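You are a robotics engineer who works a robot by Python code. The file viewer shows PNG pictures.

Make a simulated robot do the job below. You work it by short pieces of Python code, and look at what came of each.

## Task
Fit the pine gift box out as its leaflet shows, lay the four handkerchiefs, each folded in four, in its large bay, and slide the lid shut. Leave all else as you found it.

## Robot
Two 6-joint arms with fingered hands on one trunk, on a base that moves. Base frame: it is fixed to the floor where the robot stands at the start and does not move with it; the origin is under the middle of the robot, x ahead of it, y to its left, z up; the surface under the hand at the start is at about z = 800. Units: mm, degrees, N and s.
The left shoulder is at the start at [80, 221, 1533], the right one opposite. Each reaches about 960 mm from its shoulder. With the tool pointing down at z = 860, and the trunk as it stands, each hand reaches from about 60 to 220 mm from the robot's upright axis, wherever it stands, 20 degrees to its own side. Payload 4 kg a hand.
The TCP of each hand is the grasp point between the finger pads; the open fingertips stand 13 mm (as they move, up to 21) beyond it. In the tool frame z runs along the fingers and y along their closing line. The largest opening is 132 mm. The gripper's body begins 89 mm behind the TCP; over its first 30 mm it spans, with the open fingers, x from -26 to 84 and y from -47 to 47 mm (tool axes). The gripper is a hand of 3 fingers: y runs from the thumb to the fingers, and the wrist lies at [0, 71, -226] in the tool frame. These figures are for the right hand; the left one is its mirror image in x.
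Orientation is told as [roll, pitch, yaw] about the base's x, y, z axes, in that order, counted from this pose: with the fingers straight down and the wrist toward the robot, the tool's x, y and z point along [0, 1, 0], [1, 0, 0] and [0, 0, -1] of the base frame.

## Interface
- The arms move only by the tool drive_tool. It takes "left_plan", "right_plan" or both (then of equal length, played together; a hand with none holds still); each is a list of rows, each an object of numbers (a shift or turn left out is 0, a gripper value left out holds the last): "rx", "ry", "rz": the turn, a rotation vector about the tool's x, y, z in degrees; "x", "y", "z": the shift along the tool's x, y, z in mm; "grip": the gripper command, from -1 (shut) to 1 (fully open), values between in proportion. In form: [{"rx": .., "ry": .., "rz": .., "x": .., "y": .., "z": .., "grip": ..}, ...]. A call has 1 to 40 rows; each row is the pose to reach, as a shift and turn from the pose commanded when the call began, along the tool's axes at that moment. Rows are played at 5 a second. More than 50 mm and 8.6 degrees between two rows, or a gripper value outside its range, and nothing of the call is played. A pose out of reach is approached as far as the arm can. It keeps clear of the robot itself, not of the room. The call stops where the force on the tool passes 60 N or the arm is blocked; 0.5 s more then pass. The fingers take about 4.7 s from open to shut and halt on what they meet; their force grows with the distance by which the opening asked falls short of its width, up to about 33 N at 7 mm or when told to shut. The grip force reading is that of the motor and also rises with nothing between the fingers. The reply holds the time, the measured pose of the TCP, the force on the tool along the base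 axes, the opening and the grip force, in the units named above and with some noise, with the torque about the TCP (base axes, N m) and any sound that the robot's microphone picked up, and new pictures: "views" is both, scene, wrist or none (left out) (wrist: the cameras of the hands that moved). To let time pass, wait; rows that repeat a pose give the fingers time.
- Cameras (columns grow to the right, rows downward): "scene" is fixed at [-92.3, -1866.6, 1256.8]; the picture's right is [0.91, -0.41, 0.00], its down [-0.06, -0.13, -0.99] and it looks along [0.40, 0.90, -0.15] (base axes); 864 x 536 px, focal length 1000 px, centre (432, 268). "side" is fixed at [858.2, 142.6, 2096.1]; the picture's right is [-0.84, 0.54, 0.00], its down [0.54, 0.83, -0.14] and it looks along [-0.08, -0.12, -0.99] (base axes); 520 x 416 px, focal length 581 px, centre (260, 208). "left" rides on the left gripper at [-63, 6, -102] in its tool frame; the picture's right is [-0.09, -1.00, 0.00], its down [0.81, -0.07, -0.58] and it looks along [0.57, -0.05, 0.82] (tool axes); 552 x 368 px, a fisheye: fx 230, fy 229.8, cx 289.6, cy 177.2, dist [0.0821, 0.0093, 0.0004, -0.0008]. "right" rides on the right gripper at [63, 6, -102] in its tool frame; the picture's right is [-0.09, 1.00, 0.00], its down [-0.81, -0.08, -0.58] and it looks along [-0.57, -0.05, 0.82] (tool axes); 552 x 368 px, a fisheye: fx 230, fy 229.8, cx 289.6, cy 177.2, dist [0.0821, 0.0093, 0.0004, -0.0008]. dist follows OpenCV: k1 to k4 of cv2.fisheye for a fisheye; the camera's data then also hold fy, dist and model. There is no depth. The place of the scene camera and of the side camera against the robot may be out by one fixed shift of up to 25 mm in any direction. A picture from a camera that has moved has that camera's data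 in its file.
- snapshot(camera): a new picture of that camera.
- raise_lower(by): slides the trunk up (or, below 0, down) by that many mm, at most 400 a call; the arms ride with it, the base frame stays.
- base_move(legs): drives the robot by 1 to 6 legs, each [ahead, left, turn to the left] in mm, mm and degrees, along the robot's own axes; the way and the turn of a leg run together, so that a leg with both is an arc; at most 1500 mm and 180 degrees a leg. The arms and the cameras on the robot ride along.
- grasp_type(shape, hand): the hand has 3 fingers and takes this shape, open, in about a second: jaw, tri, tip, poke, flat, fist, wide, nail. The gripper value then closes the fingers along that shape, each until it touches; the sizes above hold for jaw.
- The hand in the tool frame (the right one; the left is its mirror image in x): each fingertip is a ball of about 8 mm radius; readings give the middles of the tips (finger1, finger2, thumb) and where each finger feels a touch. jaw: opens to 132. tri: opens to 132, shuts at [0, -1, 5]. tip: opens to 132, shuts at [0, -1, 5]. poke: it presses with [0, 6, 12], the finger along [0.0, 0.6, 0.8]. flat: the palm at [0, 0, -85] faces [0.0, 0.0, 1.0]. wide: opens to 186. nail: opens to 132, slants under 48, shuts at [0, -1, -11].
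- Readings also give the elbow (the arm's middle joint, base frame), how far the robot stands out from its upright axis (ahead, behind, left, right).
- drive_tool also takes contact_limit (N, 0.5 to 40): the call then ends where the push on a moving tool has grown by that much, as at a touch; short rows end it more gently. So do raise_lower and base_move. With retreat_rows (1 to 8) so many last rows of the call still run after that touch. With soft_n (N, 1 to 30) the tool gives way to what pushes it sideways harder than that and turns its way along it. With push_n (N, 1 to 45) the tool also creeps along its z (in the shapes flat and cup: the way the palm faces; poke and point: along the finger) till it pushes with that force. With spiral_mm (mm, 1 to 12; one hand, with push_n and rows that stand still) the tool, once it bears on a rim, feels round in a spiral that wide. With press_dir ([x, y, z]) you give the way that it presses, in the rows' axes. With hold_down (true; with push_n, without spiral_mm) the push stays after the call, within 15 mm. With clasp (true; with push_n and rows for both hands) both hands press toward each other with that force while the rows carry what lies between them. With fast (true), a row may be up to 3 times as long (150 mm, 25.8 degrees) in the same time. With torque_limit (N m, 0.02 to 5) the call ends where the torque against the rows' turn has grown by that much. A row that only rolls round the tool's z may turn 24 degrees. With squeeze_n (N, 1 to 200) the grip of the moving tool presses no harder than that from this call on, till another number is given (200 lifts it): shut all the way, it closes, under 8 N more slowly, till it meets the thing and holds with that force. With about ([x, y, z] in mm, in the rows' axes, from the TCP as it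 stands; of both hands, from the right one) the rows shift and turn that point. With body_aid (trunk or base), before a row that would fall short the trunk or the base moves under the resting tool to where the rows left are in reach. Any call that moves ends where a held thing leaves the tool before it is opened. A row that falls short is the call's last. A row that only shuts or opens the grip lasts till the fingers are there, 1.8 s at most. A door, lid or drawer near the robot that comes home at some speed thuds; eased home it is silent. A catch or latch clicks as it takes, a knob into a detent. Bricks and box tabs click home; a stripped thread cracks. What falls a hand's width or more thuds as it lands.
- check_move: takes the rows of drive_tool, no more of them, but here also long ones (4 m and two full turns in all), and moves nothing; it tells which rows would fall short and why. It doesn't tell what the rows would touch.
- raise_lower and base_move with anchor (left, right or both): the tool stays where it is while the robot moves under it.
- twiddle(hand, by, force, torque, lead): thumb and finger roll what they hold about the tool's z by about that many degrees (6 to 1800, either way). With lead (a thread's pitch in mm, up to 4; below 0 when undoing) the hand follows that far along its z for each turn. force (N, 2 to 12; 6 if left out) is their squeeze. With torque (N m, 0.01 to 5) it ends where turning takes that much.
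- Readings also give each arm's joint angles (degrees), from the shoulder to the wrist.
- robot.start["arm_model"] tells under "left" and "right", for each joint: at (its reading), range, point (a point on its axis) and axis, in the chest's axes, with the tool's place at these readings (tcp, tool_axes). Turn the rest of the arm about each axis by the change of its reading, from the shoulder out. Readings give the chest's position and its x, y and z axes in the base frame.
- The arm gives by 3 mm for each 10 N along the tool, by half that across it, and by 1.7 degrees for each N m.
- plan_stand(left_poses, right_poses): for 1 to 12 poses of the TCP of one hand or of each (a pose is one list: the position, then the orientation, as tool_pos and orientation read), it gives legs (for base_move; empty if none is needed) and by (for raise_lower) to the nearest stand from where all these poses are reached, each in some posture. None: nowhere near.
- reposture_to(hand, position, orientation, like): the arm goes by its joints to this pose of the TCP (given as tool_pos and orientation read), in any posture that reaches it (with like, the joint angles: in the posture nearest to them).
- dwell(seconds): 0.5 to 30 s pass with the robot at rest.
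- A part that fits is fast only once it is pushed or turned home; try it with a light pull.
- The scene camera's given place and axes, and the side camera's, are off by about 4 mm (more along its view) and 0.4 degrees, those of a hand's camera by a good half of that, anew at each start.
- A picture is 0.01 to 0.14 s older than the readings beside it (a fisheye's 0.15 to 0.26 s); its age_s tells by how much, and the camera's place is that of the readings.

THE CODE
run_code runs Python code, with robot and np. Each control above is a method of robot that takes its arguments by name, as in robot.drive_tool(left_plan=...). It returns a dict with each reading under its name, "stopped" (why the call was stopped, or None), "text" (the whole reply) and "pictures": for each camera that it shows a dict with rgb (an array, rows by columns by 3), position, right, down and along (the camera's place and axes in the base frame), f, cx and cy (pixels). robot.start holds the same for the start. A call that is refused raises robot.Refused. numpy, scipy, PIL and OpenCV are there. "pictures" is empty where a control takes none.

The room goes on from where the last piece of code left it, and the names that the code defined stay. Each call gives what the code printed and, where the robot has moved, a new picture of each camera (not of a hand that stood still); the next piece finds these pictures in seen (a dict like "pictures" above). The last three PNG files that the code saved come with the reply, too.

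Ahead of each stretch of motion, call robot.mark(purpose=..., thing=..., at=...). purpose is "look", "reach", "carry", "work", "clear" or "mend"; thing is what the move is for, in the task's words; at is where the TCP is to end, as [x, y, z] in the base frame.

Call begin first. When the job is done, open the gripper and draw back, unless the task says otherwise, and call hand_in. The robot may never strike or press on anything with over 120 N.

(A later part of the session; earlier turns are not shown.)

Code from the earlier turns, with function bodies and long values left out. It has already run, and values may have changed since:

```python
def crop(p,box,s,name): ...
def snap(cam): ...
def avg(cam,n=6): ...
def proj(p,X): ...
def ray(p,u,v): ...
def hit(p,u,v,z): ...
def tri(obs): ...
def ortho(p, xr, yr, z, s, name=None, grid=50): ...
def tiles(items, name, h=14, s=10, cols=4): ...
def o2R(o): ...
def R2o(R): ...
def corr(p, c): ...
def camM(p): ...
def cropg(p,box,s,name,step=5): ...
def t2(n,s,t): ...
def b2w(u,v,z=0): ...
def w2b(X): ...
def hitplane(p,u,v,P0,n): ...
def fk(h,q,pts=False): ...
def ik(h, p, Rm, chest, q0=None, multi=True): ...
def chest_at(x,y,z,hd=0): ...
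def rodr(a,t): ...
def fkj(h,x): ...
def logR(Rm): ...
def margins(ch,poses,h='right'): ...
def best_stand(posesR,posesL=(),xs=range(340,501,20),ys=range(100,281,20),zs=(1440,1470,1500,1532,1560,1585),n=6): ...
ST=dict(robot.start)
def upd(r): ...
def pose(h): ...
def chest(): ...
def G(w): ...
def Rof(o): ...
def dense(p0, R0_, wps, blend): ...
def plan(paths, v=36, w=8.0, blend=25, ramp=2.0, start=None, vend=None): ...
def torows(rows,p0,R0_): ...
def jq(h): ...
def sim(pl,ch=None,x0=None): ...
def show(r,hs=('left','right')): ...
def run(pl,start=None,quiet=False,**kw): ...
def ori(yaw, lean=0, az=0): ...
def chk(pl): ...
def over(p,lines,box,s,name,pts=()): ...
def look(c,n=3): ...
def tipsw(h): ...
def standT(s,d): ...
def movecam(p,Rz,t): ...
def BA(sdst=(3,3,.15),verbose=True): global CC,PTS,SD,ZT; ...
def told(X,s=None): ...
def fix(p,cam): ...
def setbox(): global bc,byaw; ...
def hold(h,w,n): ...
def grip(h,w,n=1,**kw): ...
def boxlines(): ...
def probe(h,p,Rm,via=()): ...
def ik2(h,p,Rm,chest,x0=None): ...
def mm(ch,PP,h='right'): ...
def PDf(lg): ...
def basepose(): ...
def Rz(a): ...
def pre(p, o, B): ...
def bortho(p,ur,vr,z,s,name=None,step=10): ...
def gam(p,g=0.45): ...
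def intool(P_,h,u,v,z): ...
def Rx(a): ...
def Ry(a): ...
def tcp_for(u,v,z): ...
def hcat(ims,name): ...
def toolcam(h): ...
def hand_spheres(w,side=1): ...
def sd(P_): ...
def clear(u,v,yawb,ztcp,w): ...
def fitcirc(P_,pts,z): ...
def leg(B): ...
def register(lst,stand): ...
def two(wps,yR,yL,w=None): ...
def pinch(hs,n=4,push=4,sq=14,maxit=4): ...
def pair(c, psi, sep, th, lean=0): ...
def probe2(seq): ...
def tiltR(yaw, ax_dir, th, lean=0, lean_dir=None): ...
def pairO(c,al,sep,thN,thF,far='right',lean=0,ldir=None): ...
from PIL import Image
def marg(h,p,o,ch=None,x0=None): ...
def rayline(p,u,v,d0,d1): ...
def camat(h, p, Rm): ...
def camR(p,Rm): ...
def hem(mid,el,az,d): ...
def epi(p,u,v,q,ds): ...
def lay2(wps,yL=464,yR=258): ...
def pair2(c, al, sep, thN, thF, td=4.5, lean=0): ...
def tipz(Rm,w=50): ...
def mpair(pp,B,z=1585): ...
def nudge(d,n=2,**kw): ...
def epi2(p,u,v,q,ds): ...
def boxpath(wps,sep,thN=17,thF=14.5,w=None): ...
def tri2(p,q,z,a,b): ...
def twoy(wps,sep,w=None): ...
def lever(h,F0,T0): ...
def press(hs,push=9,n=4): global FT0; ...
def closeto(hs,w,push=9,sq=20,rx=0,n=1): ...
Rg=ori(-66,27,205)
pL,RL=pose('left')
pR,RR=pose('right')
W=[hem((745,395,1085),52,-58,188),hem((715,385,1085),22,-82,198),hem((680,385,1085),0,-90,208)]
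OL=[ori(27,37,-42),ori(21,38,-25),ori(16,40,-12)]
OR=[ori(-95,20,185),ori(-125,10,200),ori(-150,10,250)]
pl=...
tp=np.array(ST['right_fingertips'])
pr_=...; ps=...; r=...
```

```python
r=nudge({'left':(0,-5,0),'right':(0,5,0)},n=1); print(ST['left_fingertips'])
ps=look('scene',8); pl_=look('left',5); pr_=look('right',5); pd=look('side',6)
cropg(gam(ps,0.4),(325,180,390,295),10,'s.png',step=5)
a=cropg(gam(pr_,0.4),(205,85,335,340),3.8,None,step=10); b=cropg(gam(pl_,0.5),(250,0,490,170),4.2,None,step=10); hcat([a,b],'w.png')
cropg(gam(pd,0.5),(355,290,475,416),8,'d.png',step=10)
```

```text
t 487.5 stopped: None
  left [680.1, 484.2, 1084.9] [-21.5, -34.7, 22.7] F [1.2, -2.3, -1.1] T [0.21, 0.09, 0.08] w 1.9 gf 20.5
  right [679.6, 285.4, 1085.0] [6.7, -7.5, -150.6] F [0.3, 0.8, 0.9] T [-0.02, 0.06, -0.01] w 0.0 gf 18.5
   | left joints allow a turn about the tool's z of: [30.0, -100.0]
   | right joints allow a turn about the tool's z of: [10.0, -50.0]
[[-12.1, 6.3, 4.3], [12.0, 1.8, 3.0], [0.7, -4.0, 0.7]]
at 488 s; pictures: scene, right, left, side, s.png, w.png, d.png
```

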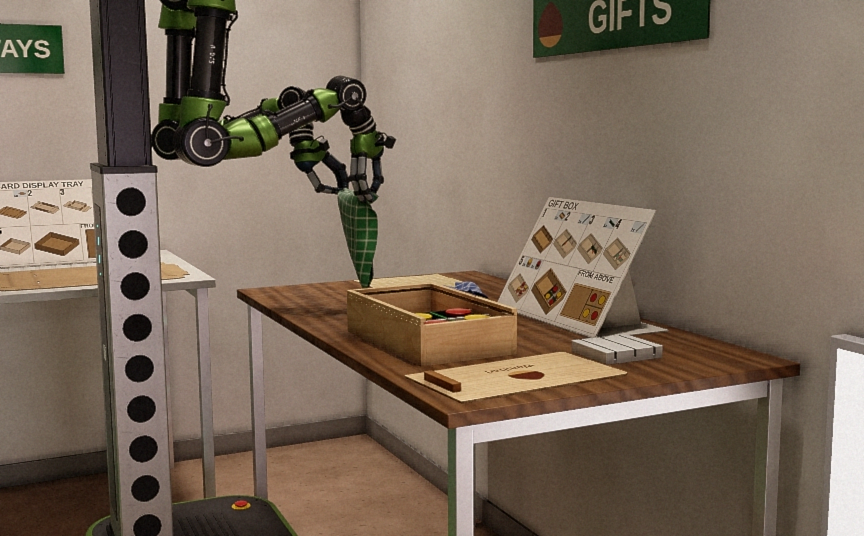

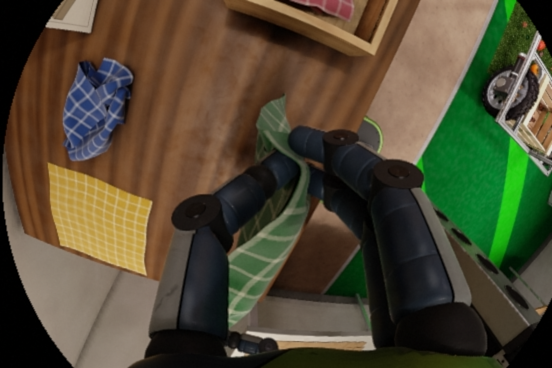

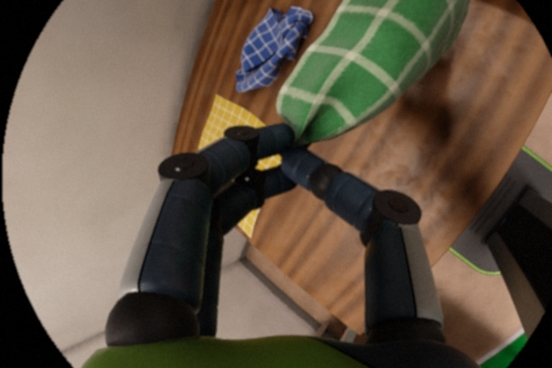

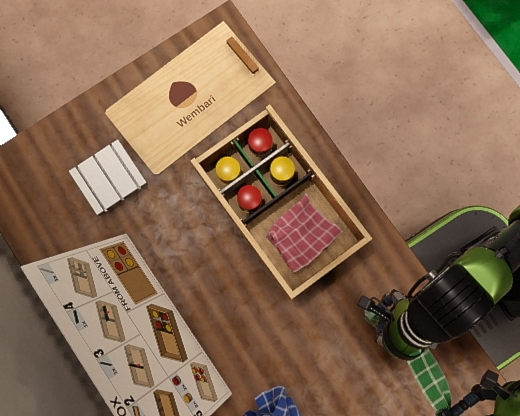

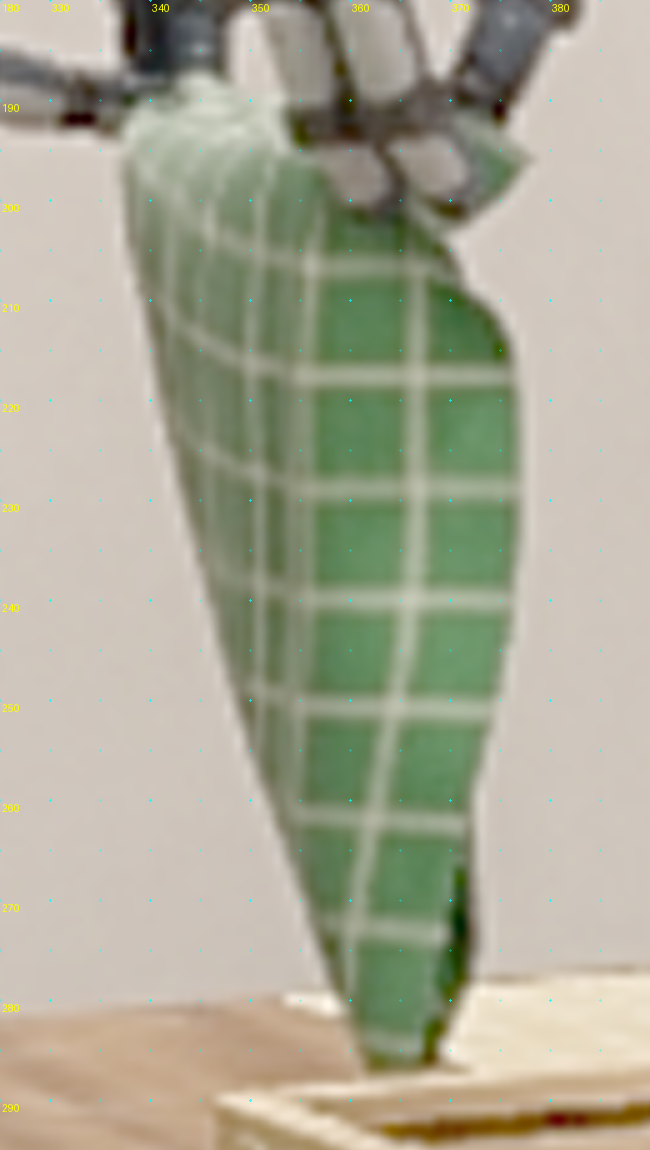

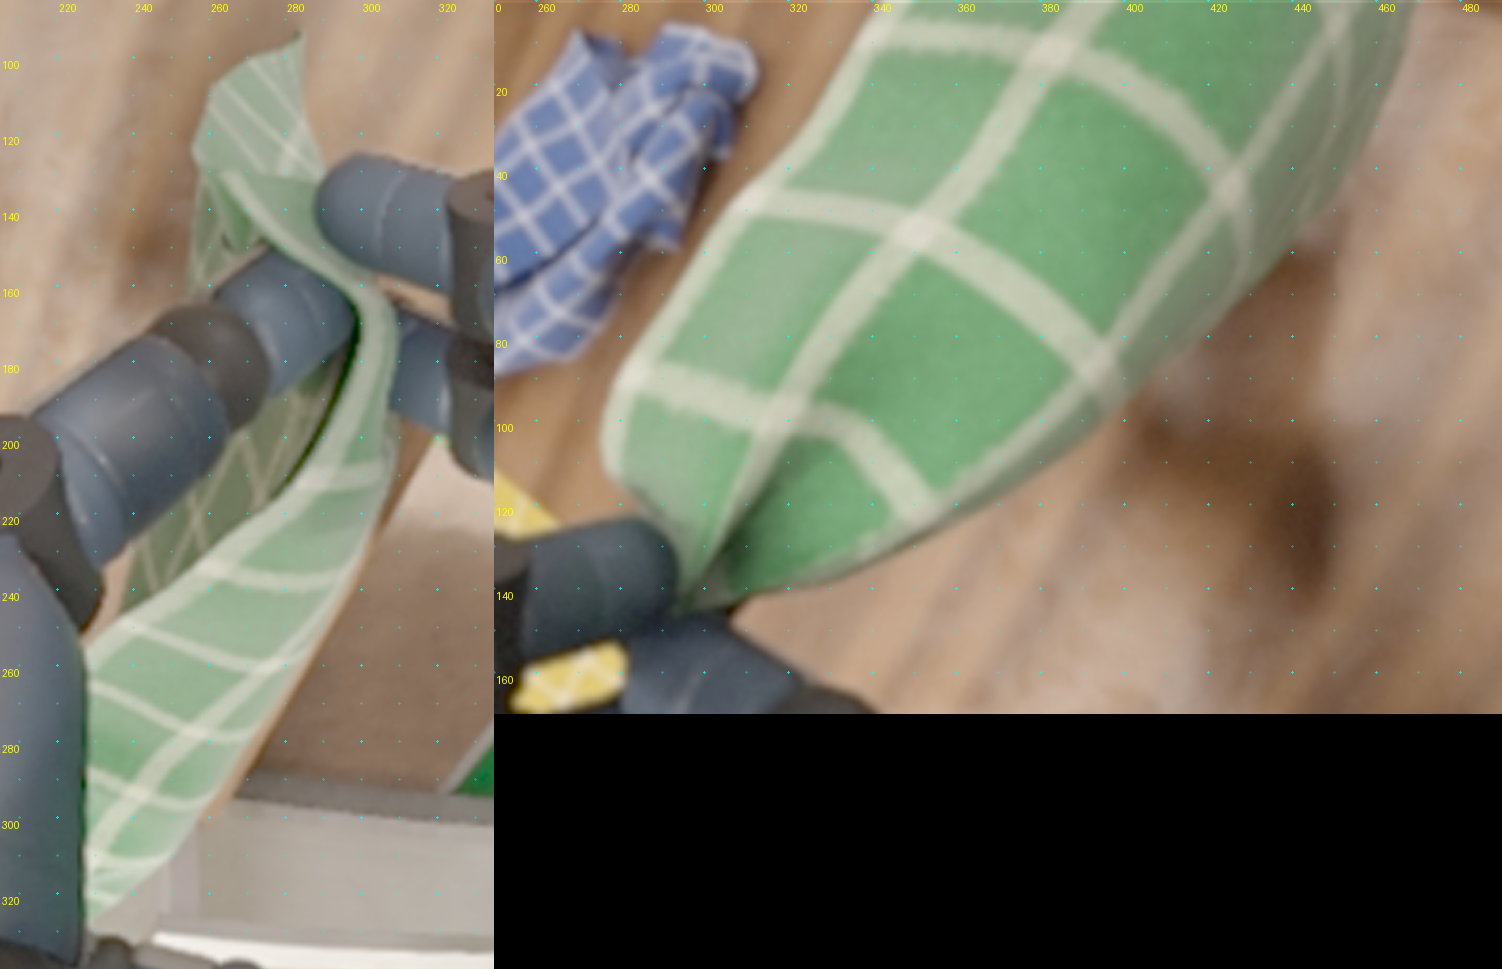

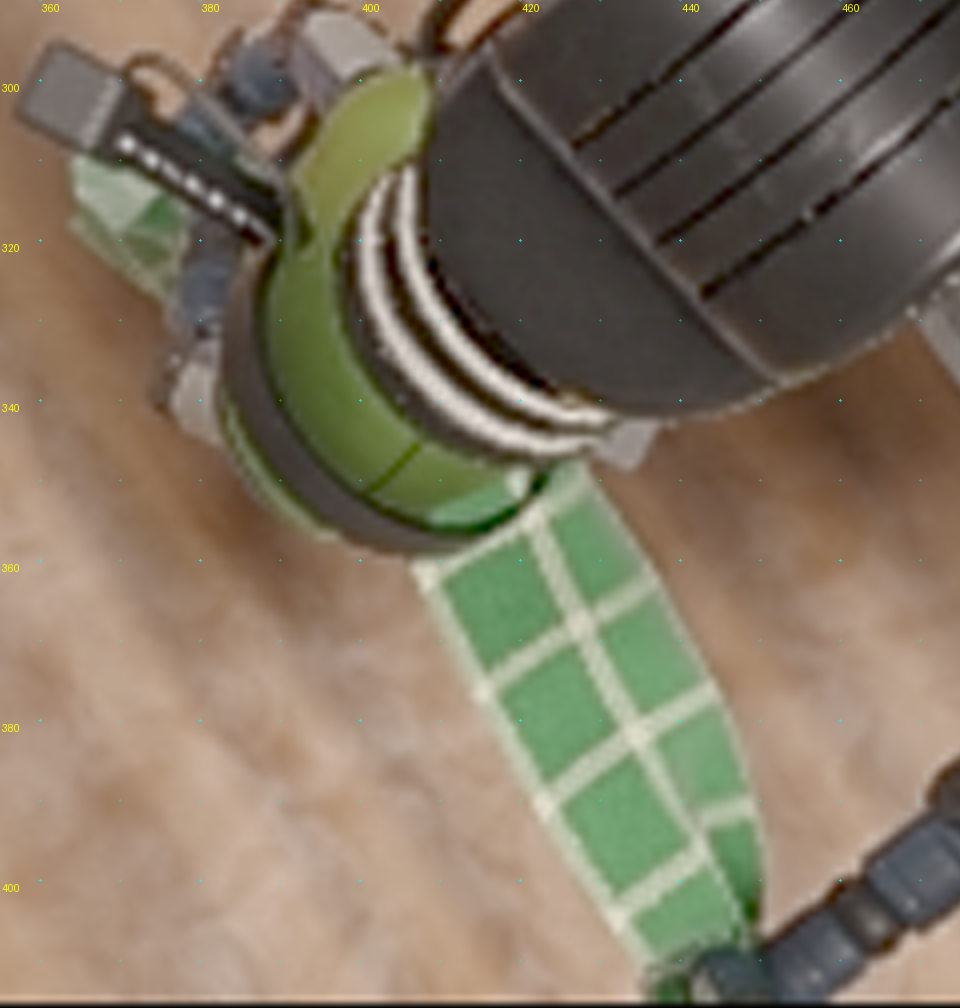

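```python
import inspect
S=look('scene'); T=look('side'); L=look('left'); R=look('right')
print(pose('left')[0],pose('right')[0]); 
for h in ('left','right'): print(ST[h+'_fingertips'],ST[h+'_finger_force'],ST[h+'_grip_width'])
c=proj(S,np.array([680,385,960.])); print(c)
c2=proj(T,np.array([680,385,1000.])); print(c2)
c=np.ravel(c); c2=np.ravel(c2)
a=cropg(gam(S,0.7),(c[0]-80,c[1]-90,c[0]+80,c[1]+90),5,None,10)
b=cropg(gam(T,0.7),(c2[0]-110,c2[1]-110,c2[0]+110,c2[1]+110),4,None,10)
hcat([a,b],'/tmp/a.png')
hcat([Image.fromarray(gam(L,0.7)['rgb']).resize((938,625)),Image.fromarray(gam(R,0.7)['rgb']).resize((938,625))],'/tmp/b.png')
hcat([Image.fromarray(S['rgb']),Image.fromarray(T['rgb'])],'/tmp/c.png')
```

```text
[ 680.1  484.2 1084.9] [ 679.6  285.4 1085. ]
[[-12.1, 6.3, 4.3], [12.0, 1.8, 3.0], [0.7, -4.0, 0.7]] 20.5 1.9
[[12.0, 5.3, 6.3], [-11.0, 5.1, 5.6], [-0.7, -6.1, 4.6]] 18.5 0.0
[353.68 245.05]
[407.23 357.01]
at 488 s; pictures: a.png, b.png, c.png
```

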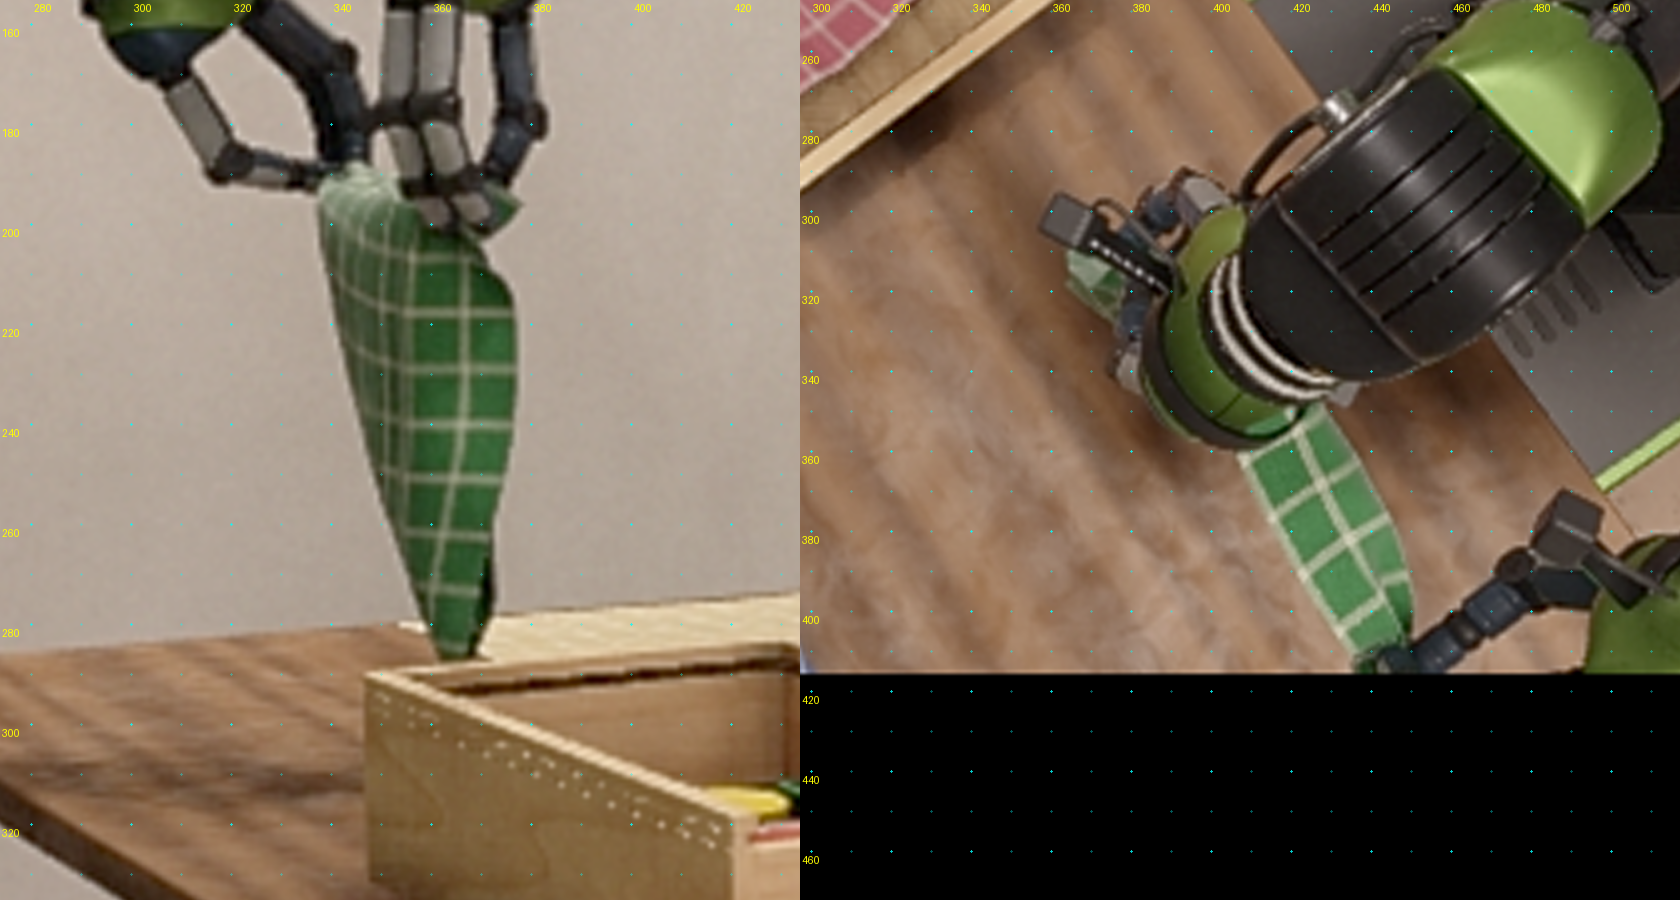

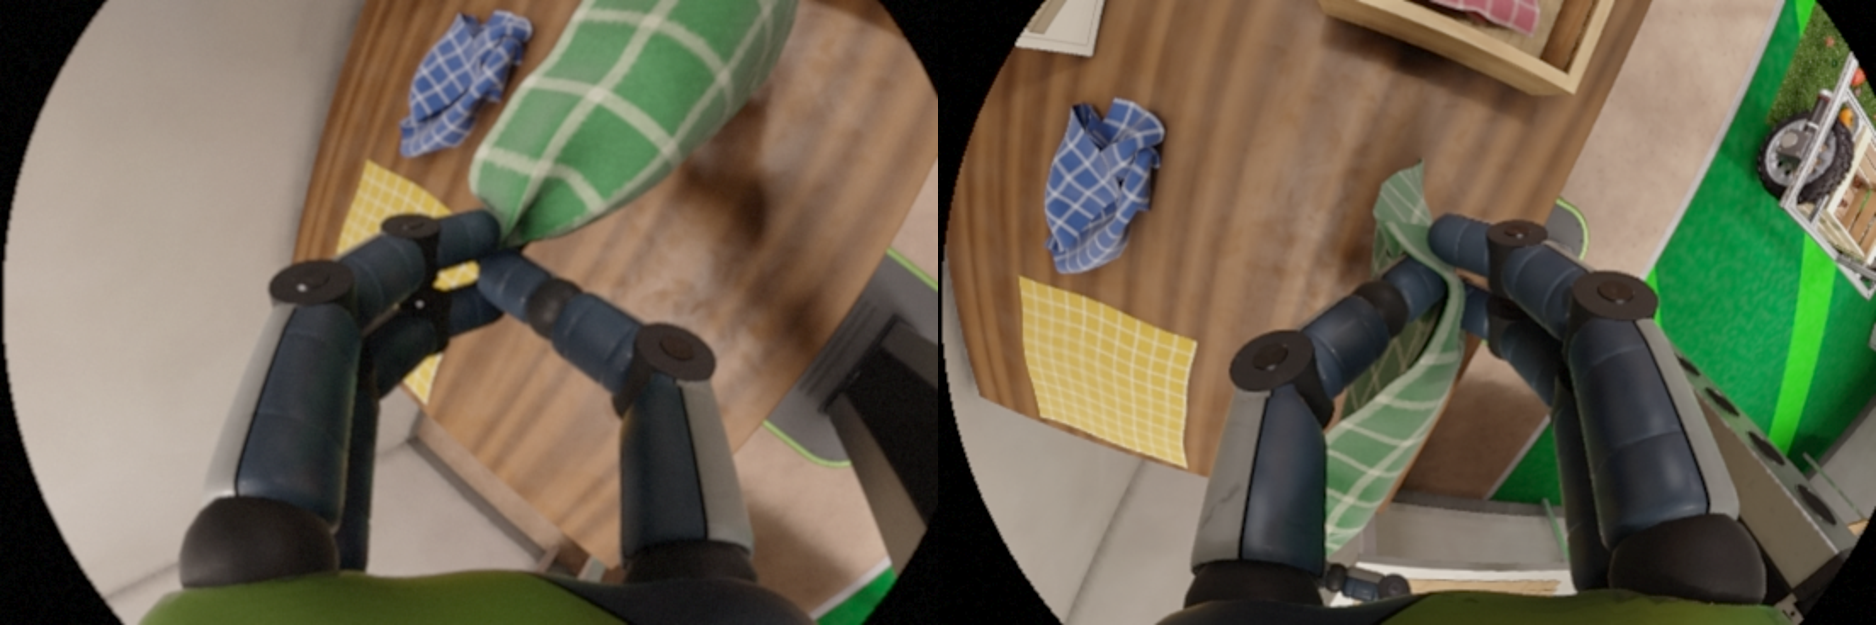

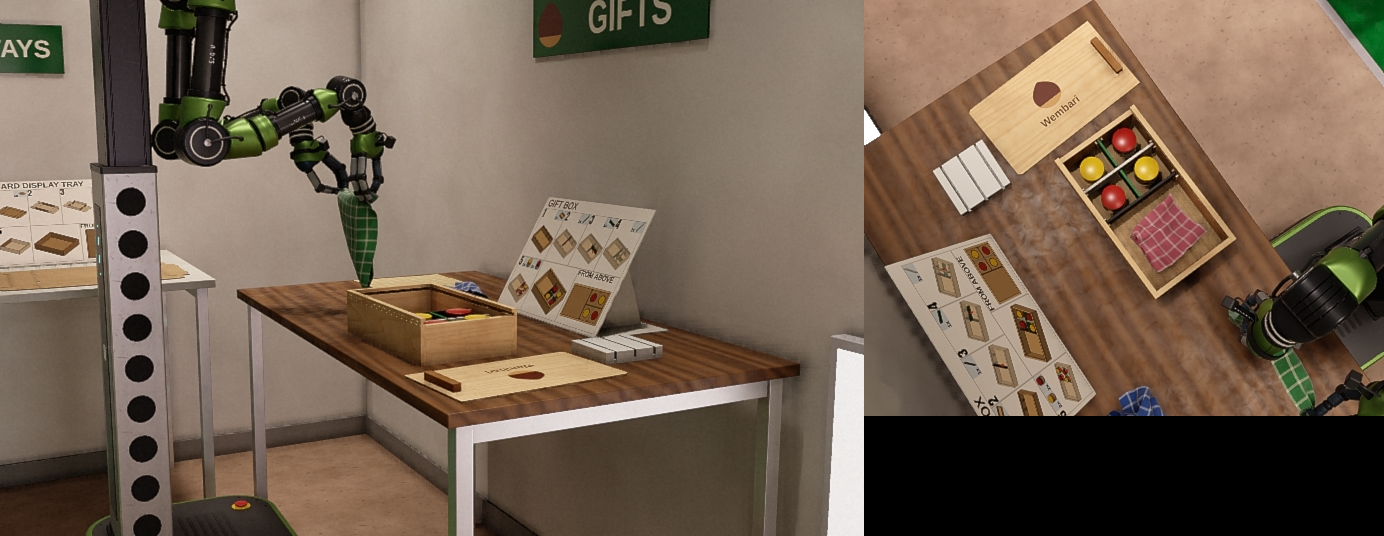

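```python
def hp(mid,el,az,d,oR,oL):
    a,b=hem(mid,el,az,d); return (a,oR,None),(b,oL,None)
W=[hp((700,400,1092),25,90,194,ori(-148,12,250),ori(18,46,-25)),
   hp((722,415,1097),50,90,192,ori(-144,15,255),ori(21,54,-42)),
   hp((738,424,1098),68,90,192,ori(-140,18,260),ori(24,60,-58))]
pl=plan({'right':[w[0] for w in W],'left':[w[1] for w in W]},v=22,w=5)
print(len(pl['left']),[np.round(np.linalg.norm(a[0]-b[0])) for a,b in zip(pl['left'],pl['right'])])
print(W[-1][0][0],W[-1][1][0])
chk(pl)
```

```text
12 [np.float64(197.0), np.float64(193.0), np.float64(191.0), np.float64(190.0), np.float64(189.0), np.float64(188.0), np.float64(189.0), np.float64(189.0), np.float64(190.0), np.float64(190.0), np.float64(191.0), np.float64(192.0)]
[ 738.    388.04 1187.01] [ 738.    459.96 1008.99]
right 12 rows; margins [16, 16, 15, 14, 13, 13, 12, 12, 11, 10, 9, 9] end [ -22.    7.  125.   -1. -104.  157.] max dj 4
left 12 rows; margins [15, 18, 17, 16, 16, 17, 18, 19, 21, 24, 24, 23] end [-10.  -5.  88.  62. -90.   7.] max dj 6
every row is in reach
at 488 s; pictures: scene, side
```

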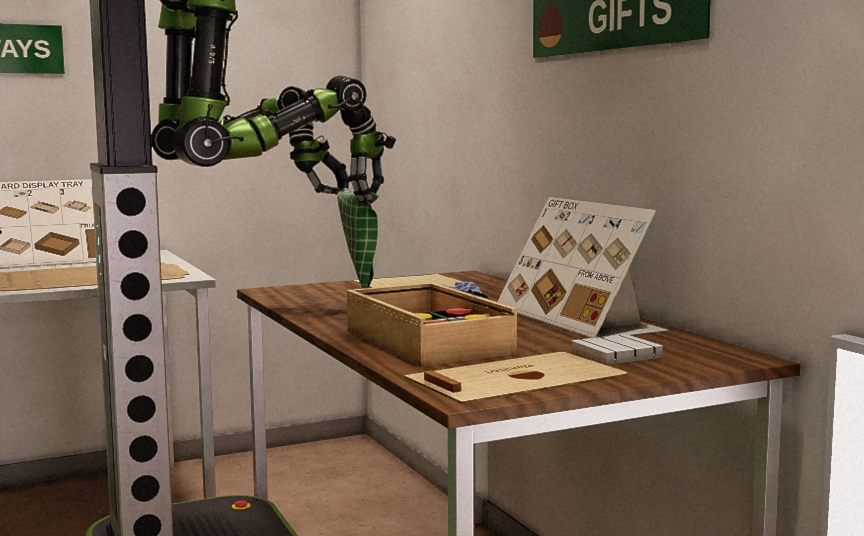

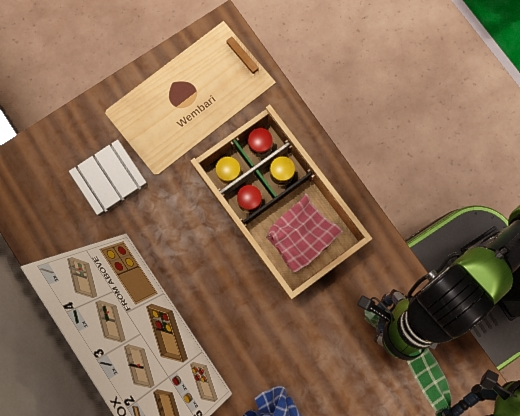

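```python
robot.mark(purpose='mend',thing='green handkerchief',at=[738,388,1187])
r=run(pl)
r=grip('left',44,n=2)
def views(c,nm='/tmp/a.png',hw=80,hh=90):
    global S,T,L,R
    S=look('scene'); T=look('side'); L=look('left'); R=look('right')
    c1=np.ravel(proj(S,np.array(c,float))); c2=np.ravel(proj(T,np.array(c,float)))
    a=cropg(gam(S,0.7),(c1[0]-hw,c1[1]-hh,c1[0]+hw,c1[1]+hh),450/hh,None,10)
    b=cropg(gam(T,0.7),(c2[0]-110,min(c2[1]+110,416)-220,c2[0]+110,min(c2[1]+110,416)),4,None,10)
    hcat([a,b],nm)
    hcat([cropg(gam(L,0.7),(0,0,552,368),1.7,None,25),cropg(gam(R,0.7),(0,0,552,368),1.7,None,25)],'/tmp/b.png')
views([738,420,1020],hh=100)
print(ST['right_fingertips'],ST['left_fingertips'])
```

```text
t 492.3 stopped: None
  right [738.2, 389.1, 1186.7] [11.7, -13.6, -141.3] F [-0.6, 1.0, 0.2] T [-0.09, -0.07, 0.01] w 0.0 gf 18.1
  left [736.9, 459.8, 1008.6] [-59.3, -6.9, 28.0] F [1.5, -1.4, -2.8] T [-0.43, -0.01, -0.14] w 1.6 gf 19.8
   | left joints allow a turn about the tool's z of: [180.0, -140.0]
   | right joints allow a turn about the tool's z of: [10.0, -30.0]
t 493.6 stopped: None
  left [736.8, 459.7, 1008.2] [-59.2, -6.9, 28.0] F [1.6, -1.1, -4.1] T [-0.41, 0.01, -0.15] w 44.5 gf 0.1
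   | left_mean force: [1.67, -1.14, -3.65]
   | right_mean force: [-0.58, 0.83, 0.99]
   | left joints allow a turn about the tool's z of: [180.0, -140.0]
[[12.0, 5.3, 6.3], [-11.0, 5.1, 5.6], [-0.7, -6.1, 4.6]] [[-11.3, 31.0, 5.3], [11.8, 30.0, 6.0], [1.1, -30.9, 3.9]]
at 498 s; pictures: scene, right, left, side, a.png, b.png
```

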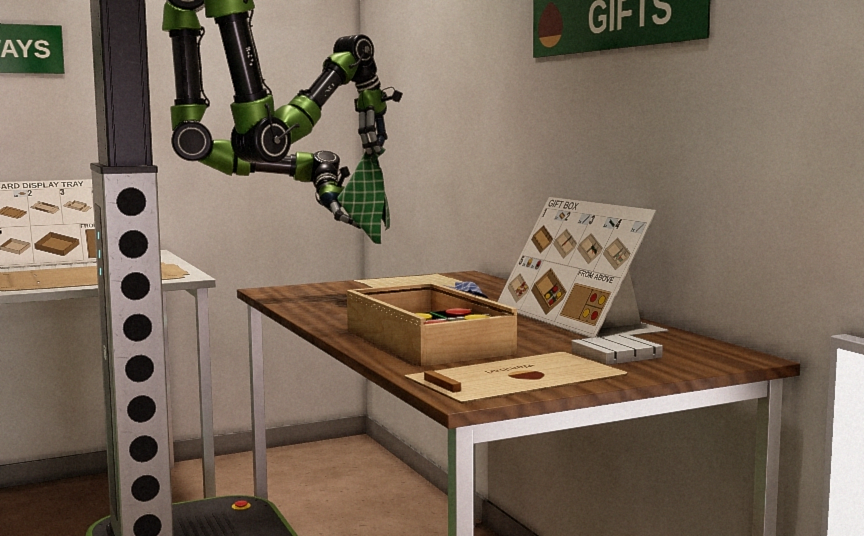

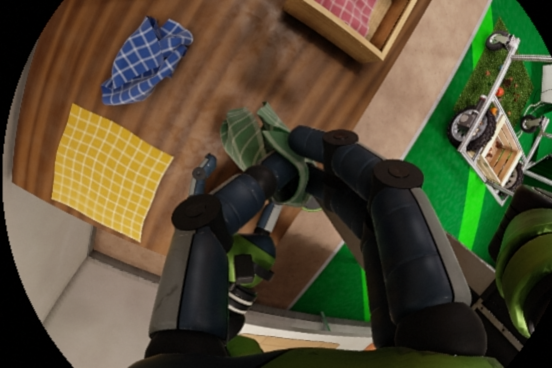

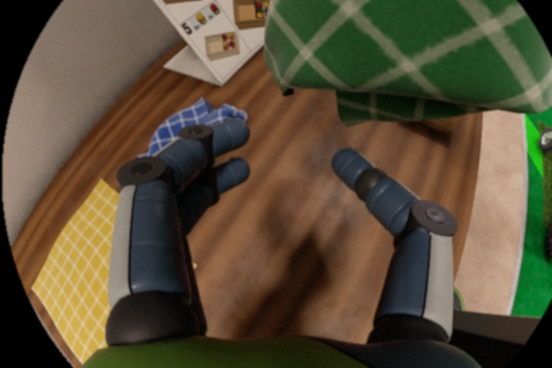

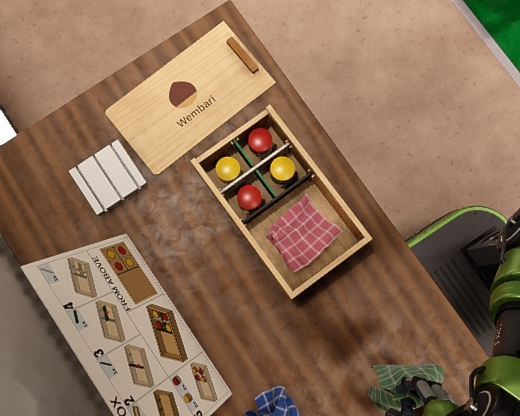

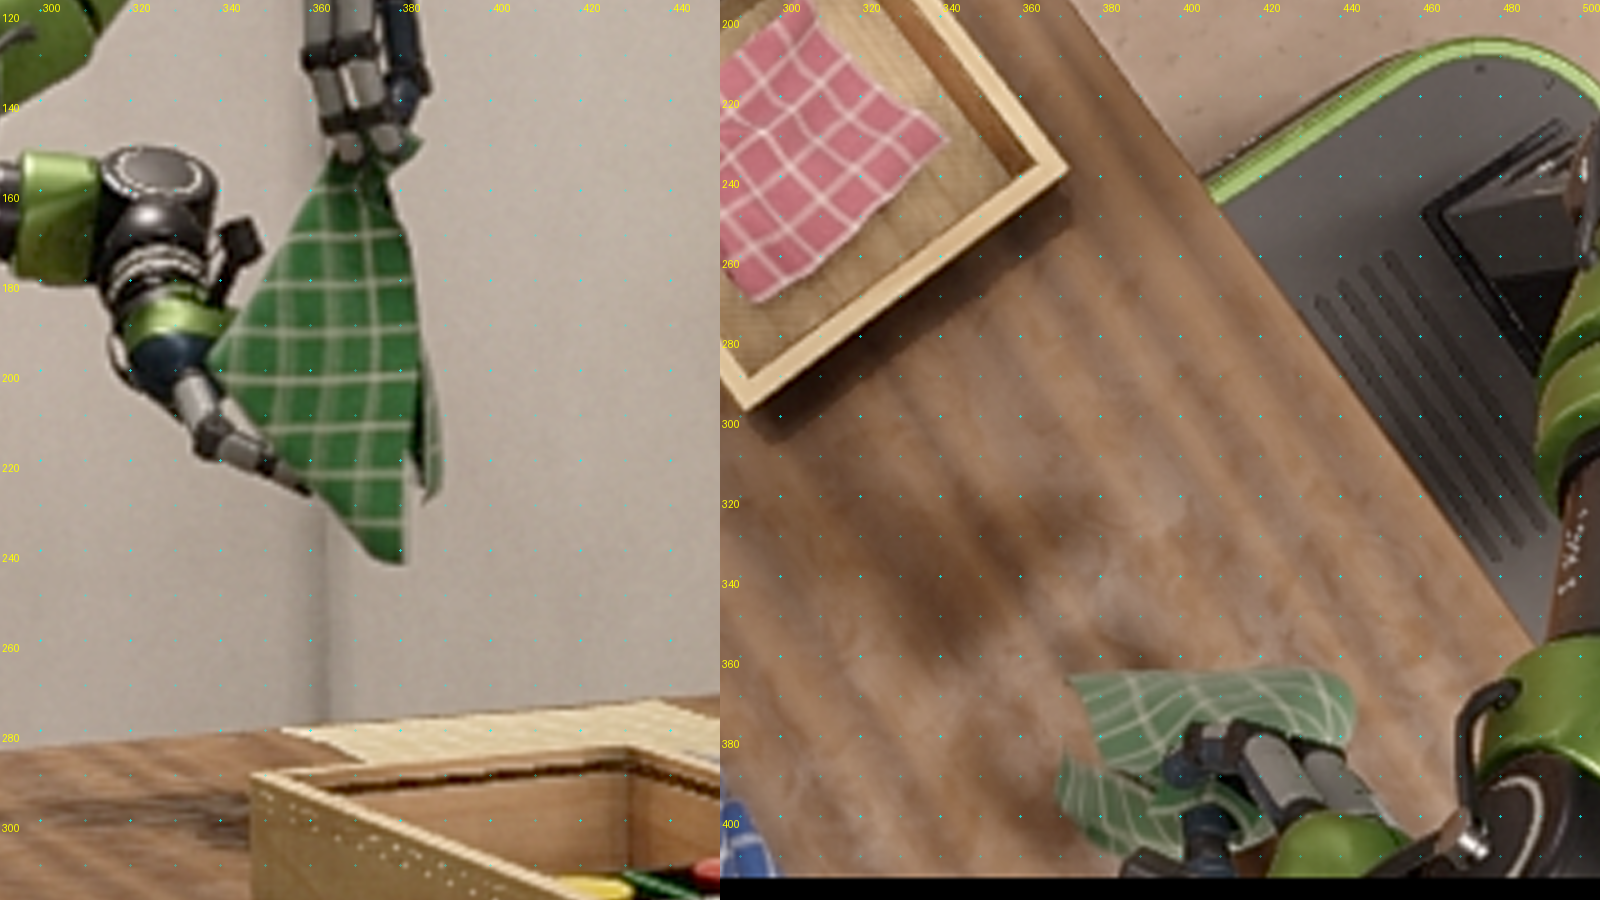

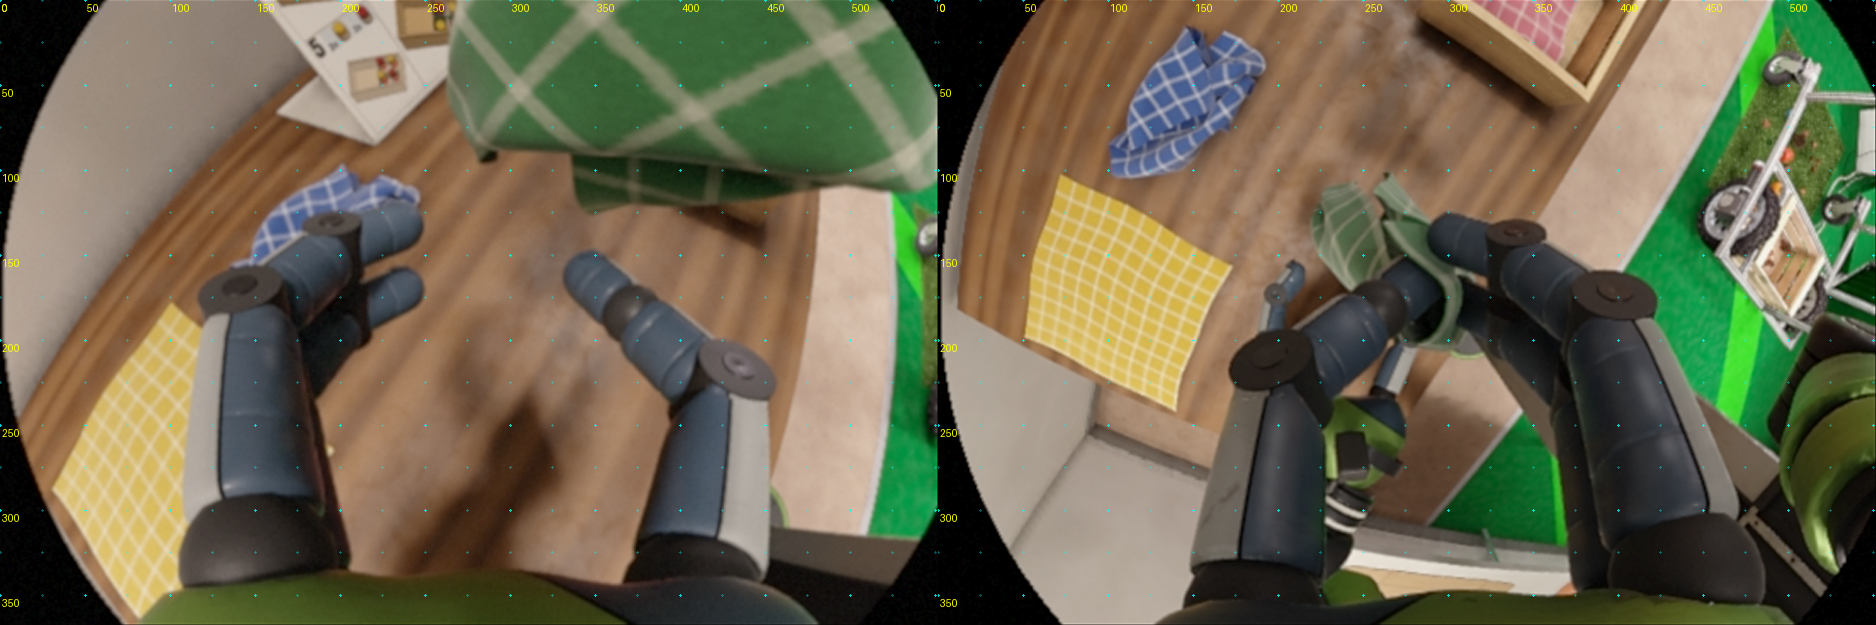

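```python
R=look('right',6); T=look('side',6); S=look('scene',6); L=look('left',4)
a=cropg(gam(R,0.6),(205,85,345,225),6.5,None,10)
b=cropg(gam(T,0.7),(355,346,455,416),9,None,10)
hcat([a,b],'/tmp/a.png')
a=cropg(gam(S,0.6),(345,130,405,190),14,None,5)
b=cropg(gam(S,0.6),(345,185,405,245),14,None,5)
hcat([a,b],'/tmp/b.png')
print(ST.get('right_touch'))
```

```text
[[13.6, 4.1, 12.4], None, None]
at 508 s; pictures: a.png, b.png
```

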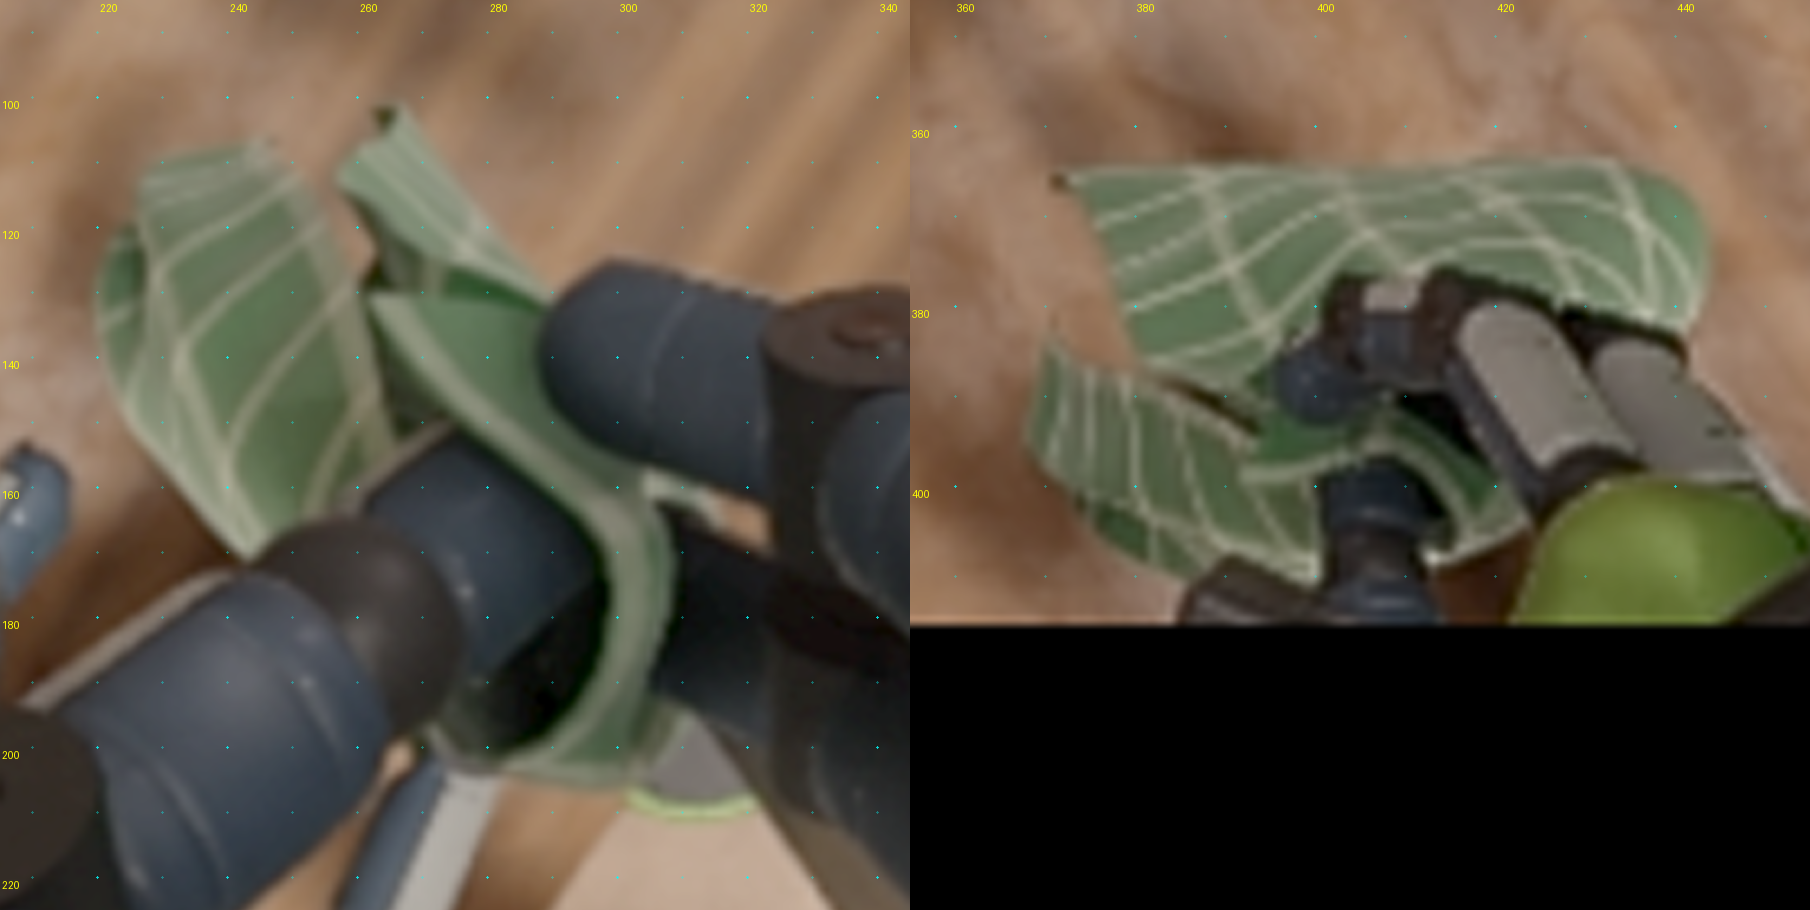

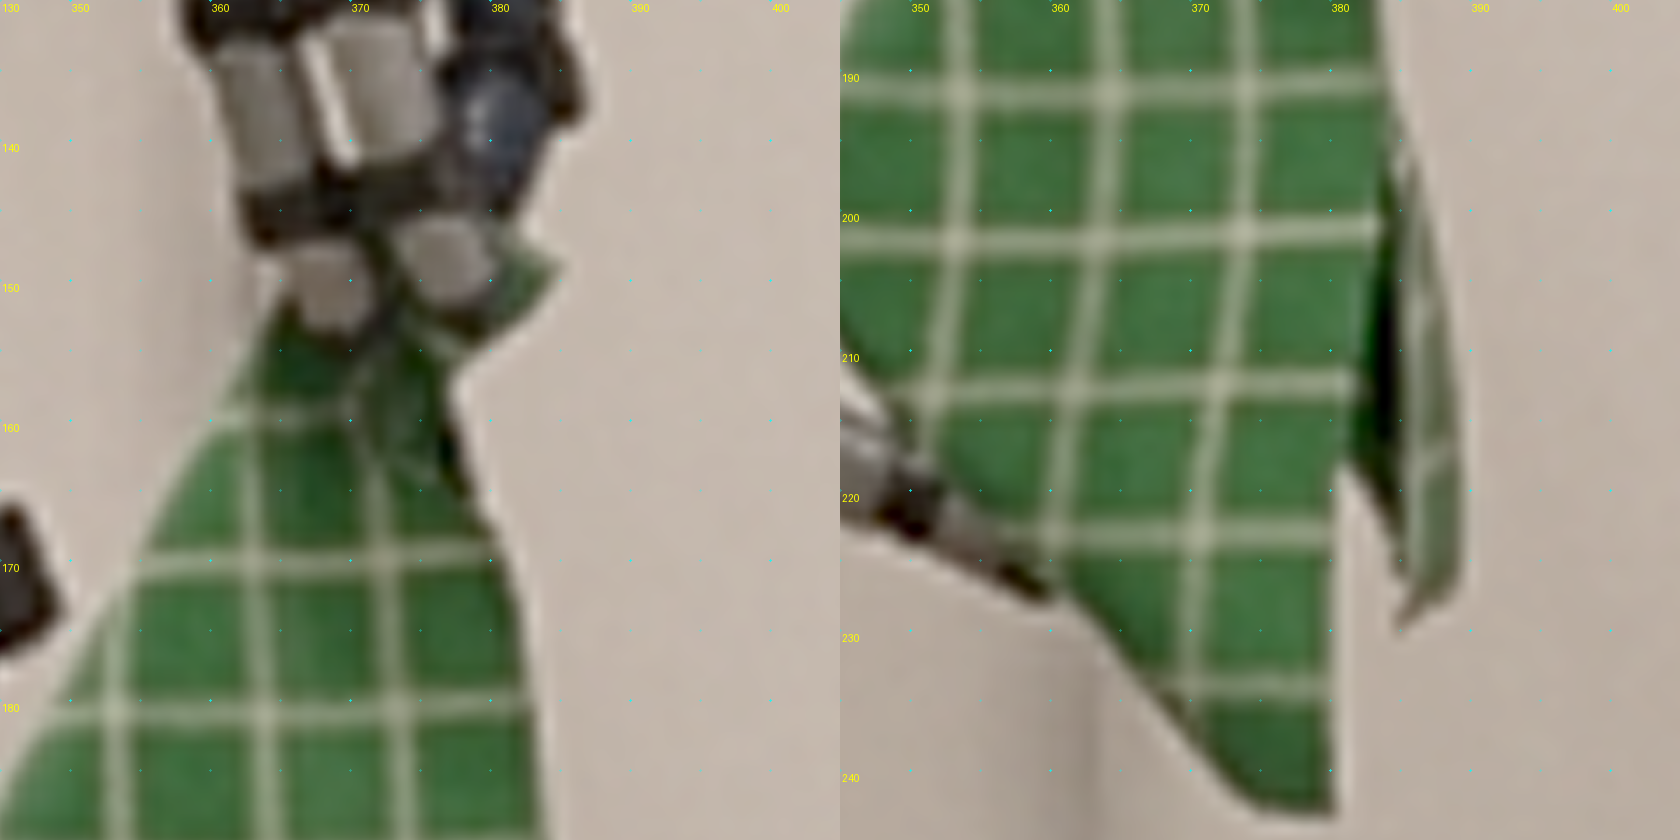

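```python
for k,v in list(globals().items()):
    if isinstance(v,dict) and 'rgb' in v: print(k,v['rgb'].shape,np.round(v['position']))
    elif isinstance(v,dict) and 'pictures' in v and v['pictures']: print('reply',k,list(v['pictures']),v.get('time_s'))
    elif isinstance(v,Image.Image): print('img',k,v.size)
import glob,os,time
for f in sorted(glob.glob('/tmp/*.png')+glob.glob('*.png'),key=os.path.getmtime)[-30:]: print(f,round(time.time()-os.path.getmtime(f)))
```

```text
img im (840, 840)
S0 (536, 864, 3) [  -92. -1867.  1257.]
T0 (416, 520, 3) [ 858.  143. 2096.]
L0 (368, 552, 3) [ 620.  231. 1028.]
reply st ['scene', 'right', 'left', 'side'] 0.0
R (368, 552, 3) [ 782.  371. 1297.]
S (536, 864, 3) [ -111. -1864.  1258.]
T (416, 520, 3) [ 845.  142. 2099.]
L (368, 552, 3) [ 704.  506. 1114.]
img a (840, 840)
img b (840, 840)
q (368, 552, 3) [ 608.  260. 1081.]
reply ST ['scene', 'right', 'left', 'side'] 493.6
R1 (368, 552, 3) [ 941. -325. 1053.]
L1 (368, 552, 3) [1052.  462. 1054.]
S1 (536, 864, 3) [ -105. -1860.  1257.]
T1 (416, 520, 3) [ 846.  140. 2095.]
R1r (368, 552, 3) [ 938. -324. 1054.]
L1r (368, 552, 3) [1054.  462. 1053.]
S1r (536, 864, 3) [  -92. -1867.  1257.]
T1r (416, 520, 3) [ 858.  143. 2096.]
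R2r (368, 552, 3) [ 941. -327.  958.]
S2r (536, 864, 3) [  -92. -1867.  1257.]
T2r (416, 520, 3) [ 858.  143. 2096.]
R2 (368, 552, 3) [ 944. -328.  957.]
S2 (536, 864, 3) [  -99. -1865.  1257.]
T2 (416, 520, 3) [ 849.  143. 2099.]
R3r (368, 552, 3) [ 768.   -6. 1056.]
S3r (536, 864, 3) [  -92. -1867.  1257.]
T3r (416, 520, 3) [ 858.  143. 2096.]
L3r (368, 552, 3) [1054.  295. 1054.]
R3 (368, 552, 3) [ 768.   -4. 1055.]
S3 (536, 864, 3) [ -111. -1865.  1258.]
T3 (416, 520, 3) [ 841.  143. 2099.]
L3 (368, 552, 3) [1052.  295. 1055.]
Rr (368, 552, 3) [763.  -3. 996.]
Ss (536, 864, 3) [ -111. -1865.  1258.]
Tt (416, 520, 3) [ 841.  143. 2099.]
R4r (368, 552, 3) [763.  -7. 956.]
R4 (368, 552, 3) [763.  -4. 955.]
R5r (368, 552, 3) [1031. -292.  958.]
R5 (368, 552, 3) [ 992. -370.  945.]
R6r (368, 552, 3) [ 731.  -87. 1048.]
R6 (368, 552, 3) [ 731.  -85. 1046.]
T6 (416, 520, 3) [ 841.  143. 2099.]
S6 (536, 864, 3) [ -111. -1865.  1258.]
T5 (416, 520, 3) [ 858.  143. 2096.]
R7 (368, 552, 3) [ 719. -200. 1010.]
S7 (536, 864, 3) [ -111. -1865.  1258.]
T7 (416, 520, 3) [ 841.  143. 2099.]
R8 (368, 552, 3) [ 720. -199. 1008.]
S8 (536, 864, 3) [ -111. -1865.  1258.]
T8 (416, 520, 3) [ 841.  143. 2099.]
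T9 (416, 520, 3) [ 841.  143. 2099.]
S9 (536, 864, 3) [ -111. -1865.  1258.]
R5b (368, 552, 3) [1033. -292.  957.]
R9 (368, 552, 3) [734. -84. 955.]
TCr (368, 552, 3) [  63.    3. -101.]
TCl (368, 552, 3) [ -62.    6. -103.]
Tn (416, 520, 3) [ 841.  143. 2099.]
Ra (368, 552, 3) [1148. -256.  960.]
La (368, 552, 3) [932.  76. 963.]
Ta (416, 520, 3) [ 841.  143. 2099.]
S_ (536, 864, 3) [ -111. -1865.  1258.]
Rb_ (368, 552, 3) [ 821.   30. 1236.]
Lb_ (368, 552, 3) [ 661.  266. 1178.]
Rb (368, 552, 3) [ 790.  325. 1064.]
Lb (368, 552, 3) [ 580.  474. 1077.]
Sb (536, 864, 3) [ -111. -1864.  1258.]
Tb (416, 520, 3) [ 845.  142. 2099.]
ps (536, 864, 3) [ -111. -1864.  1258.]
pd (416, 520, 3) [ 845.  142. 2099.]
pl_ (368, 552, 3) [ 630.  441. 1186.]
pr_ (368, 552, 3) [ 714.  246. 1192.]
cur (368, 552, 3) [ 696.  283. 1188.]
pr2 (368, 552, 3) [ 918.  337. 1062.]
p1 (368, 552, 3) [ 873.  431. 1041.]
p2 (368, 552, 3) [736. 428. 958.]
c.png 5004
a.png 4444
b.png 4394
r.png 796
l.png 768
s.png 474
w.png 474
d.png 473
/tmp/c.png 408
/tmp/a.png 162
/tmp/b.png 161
at 508 s; pictures: none, as the robot has not moved
```

```python
ims=[Image.open(f).convert('RGB') for f in ['r.png','l.png']]
print([i.size for i in ims]); hcat([i.resize((int(i.width*800/i.height),800)) if i.height>800 else i for i in ims],'/tmp/x1.png')
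ims=[Image.open(f).convert('RGB') for f in ['s.png','d.png']]
print([i.size for i in ims]); hcat([i.resize((int(i.width*750/i.height),750)) for i in ims],'/tmp/x2.png')
im=Image.open('w.png'); print(im.size); im.thumbnail((1880,1000)); im.save('/tmp/x3.png')
im=Image.open('/tmp/x1.png'); im.thumbnail((1880,1000)); im.save('/tmp/x1.png')
im=Image.open('/tmp/x2.png'); im.thumbnail((1880,1000)); im.save('/tmp/x2.png')
```

```text
[(1350, 1000), (1080, 990)]
[(650, 1150), (960, 1008)]
(1502, 969)
at 508 s; pictures: x3.png, x1.png, x2.png
```

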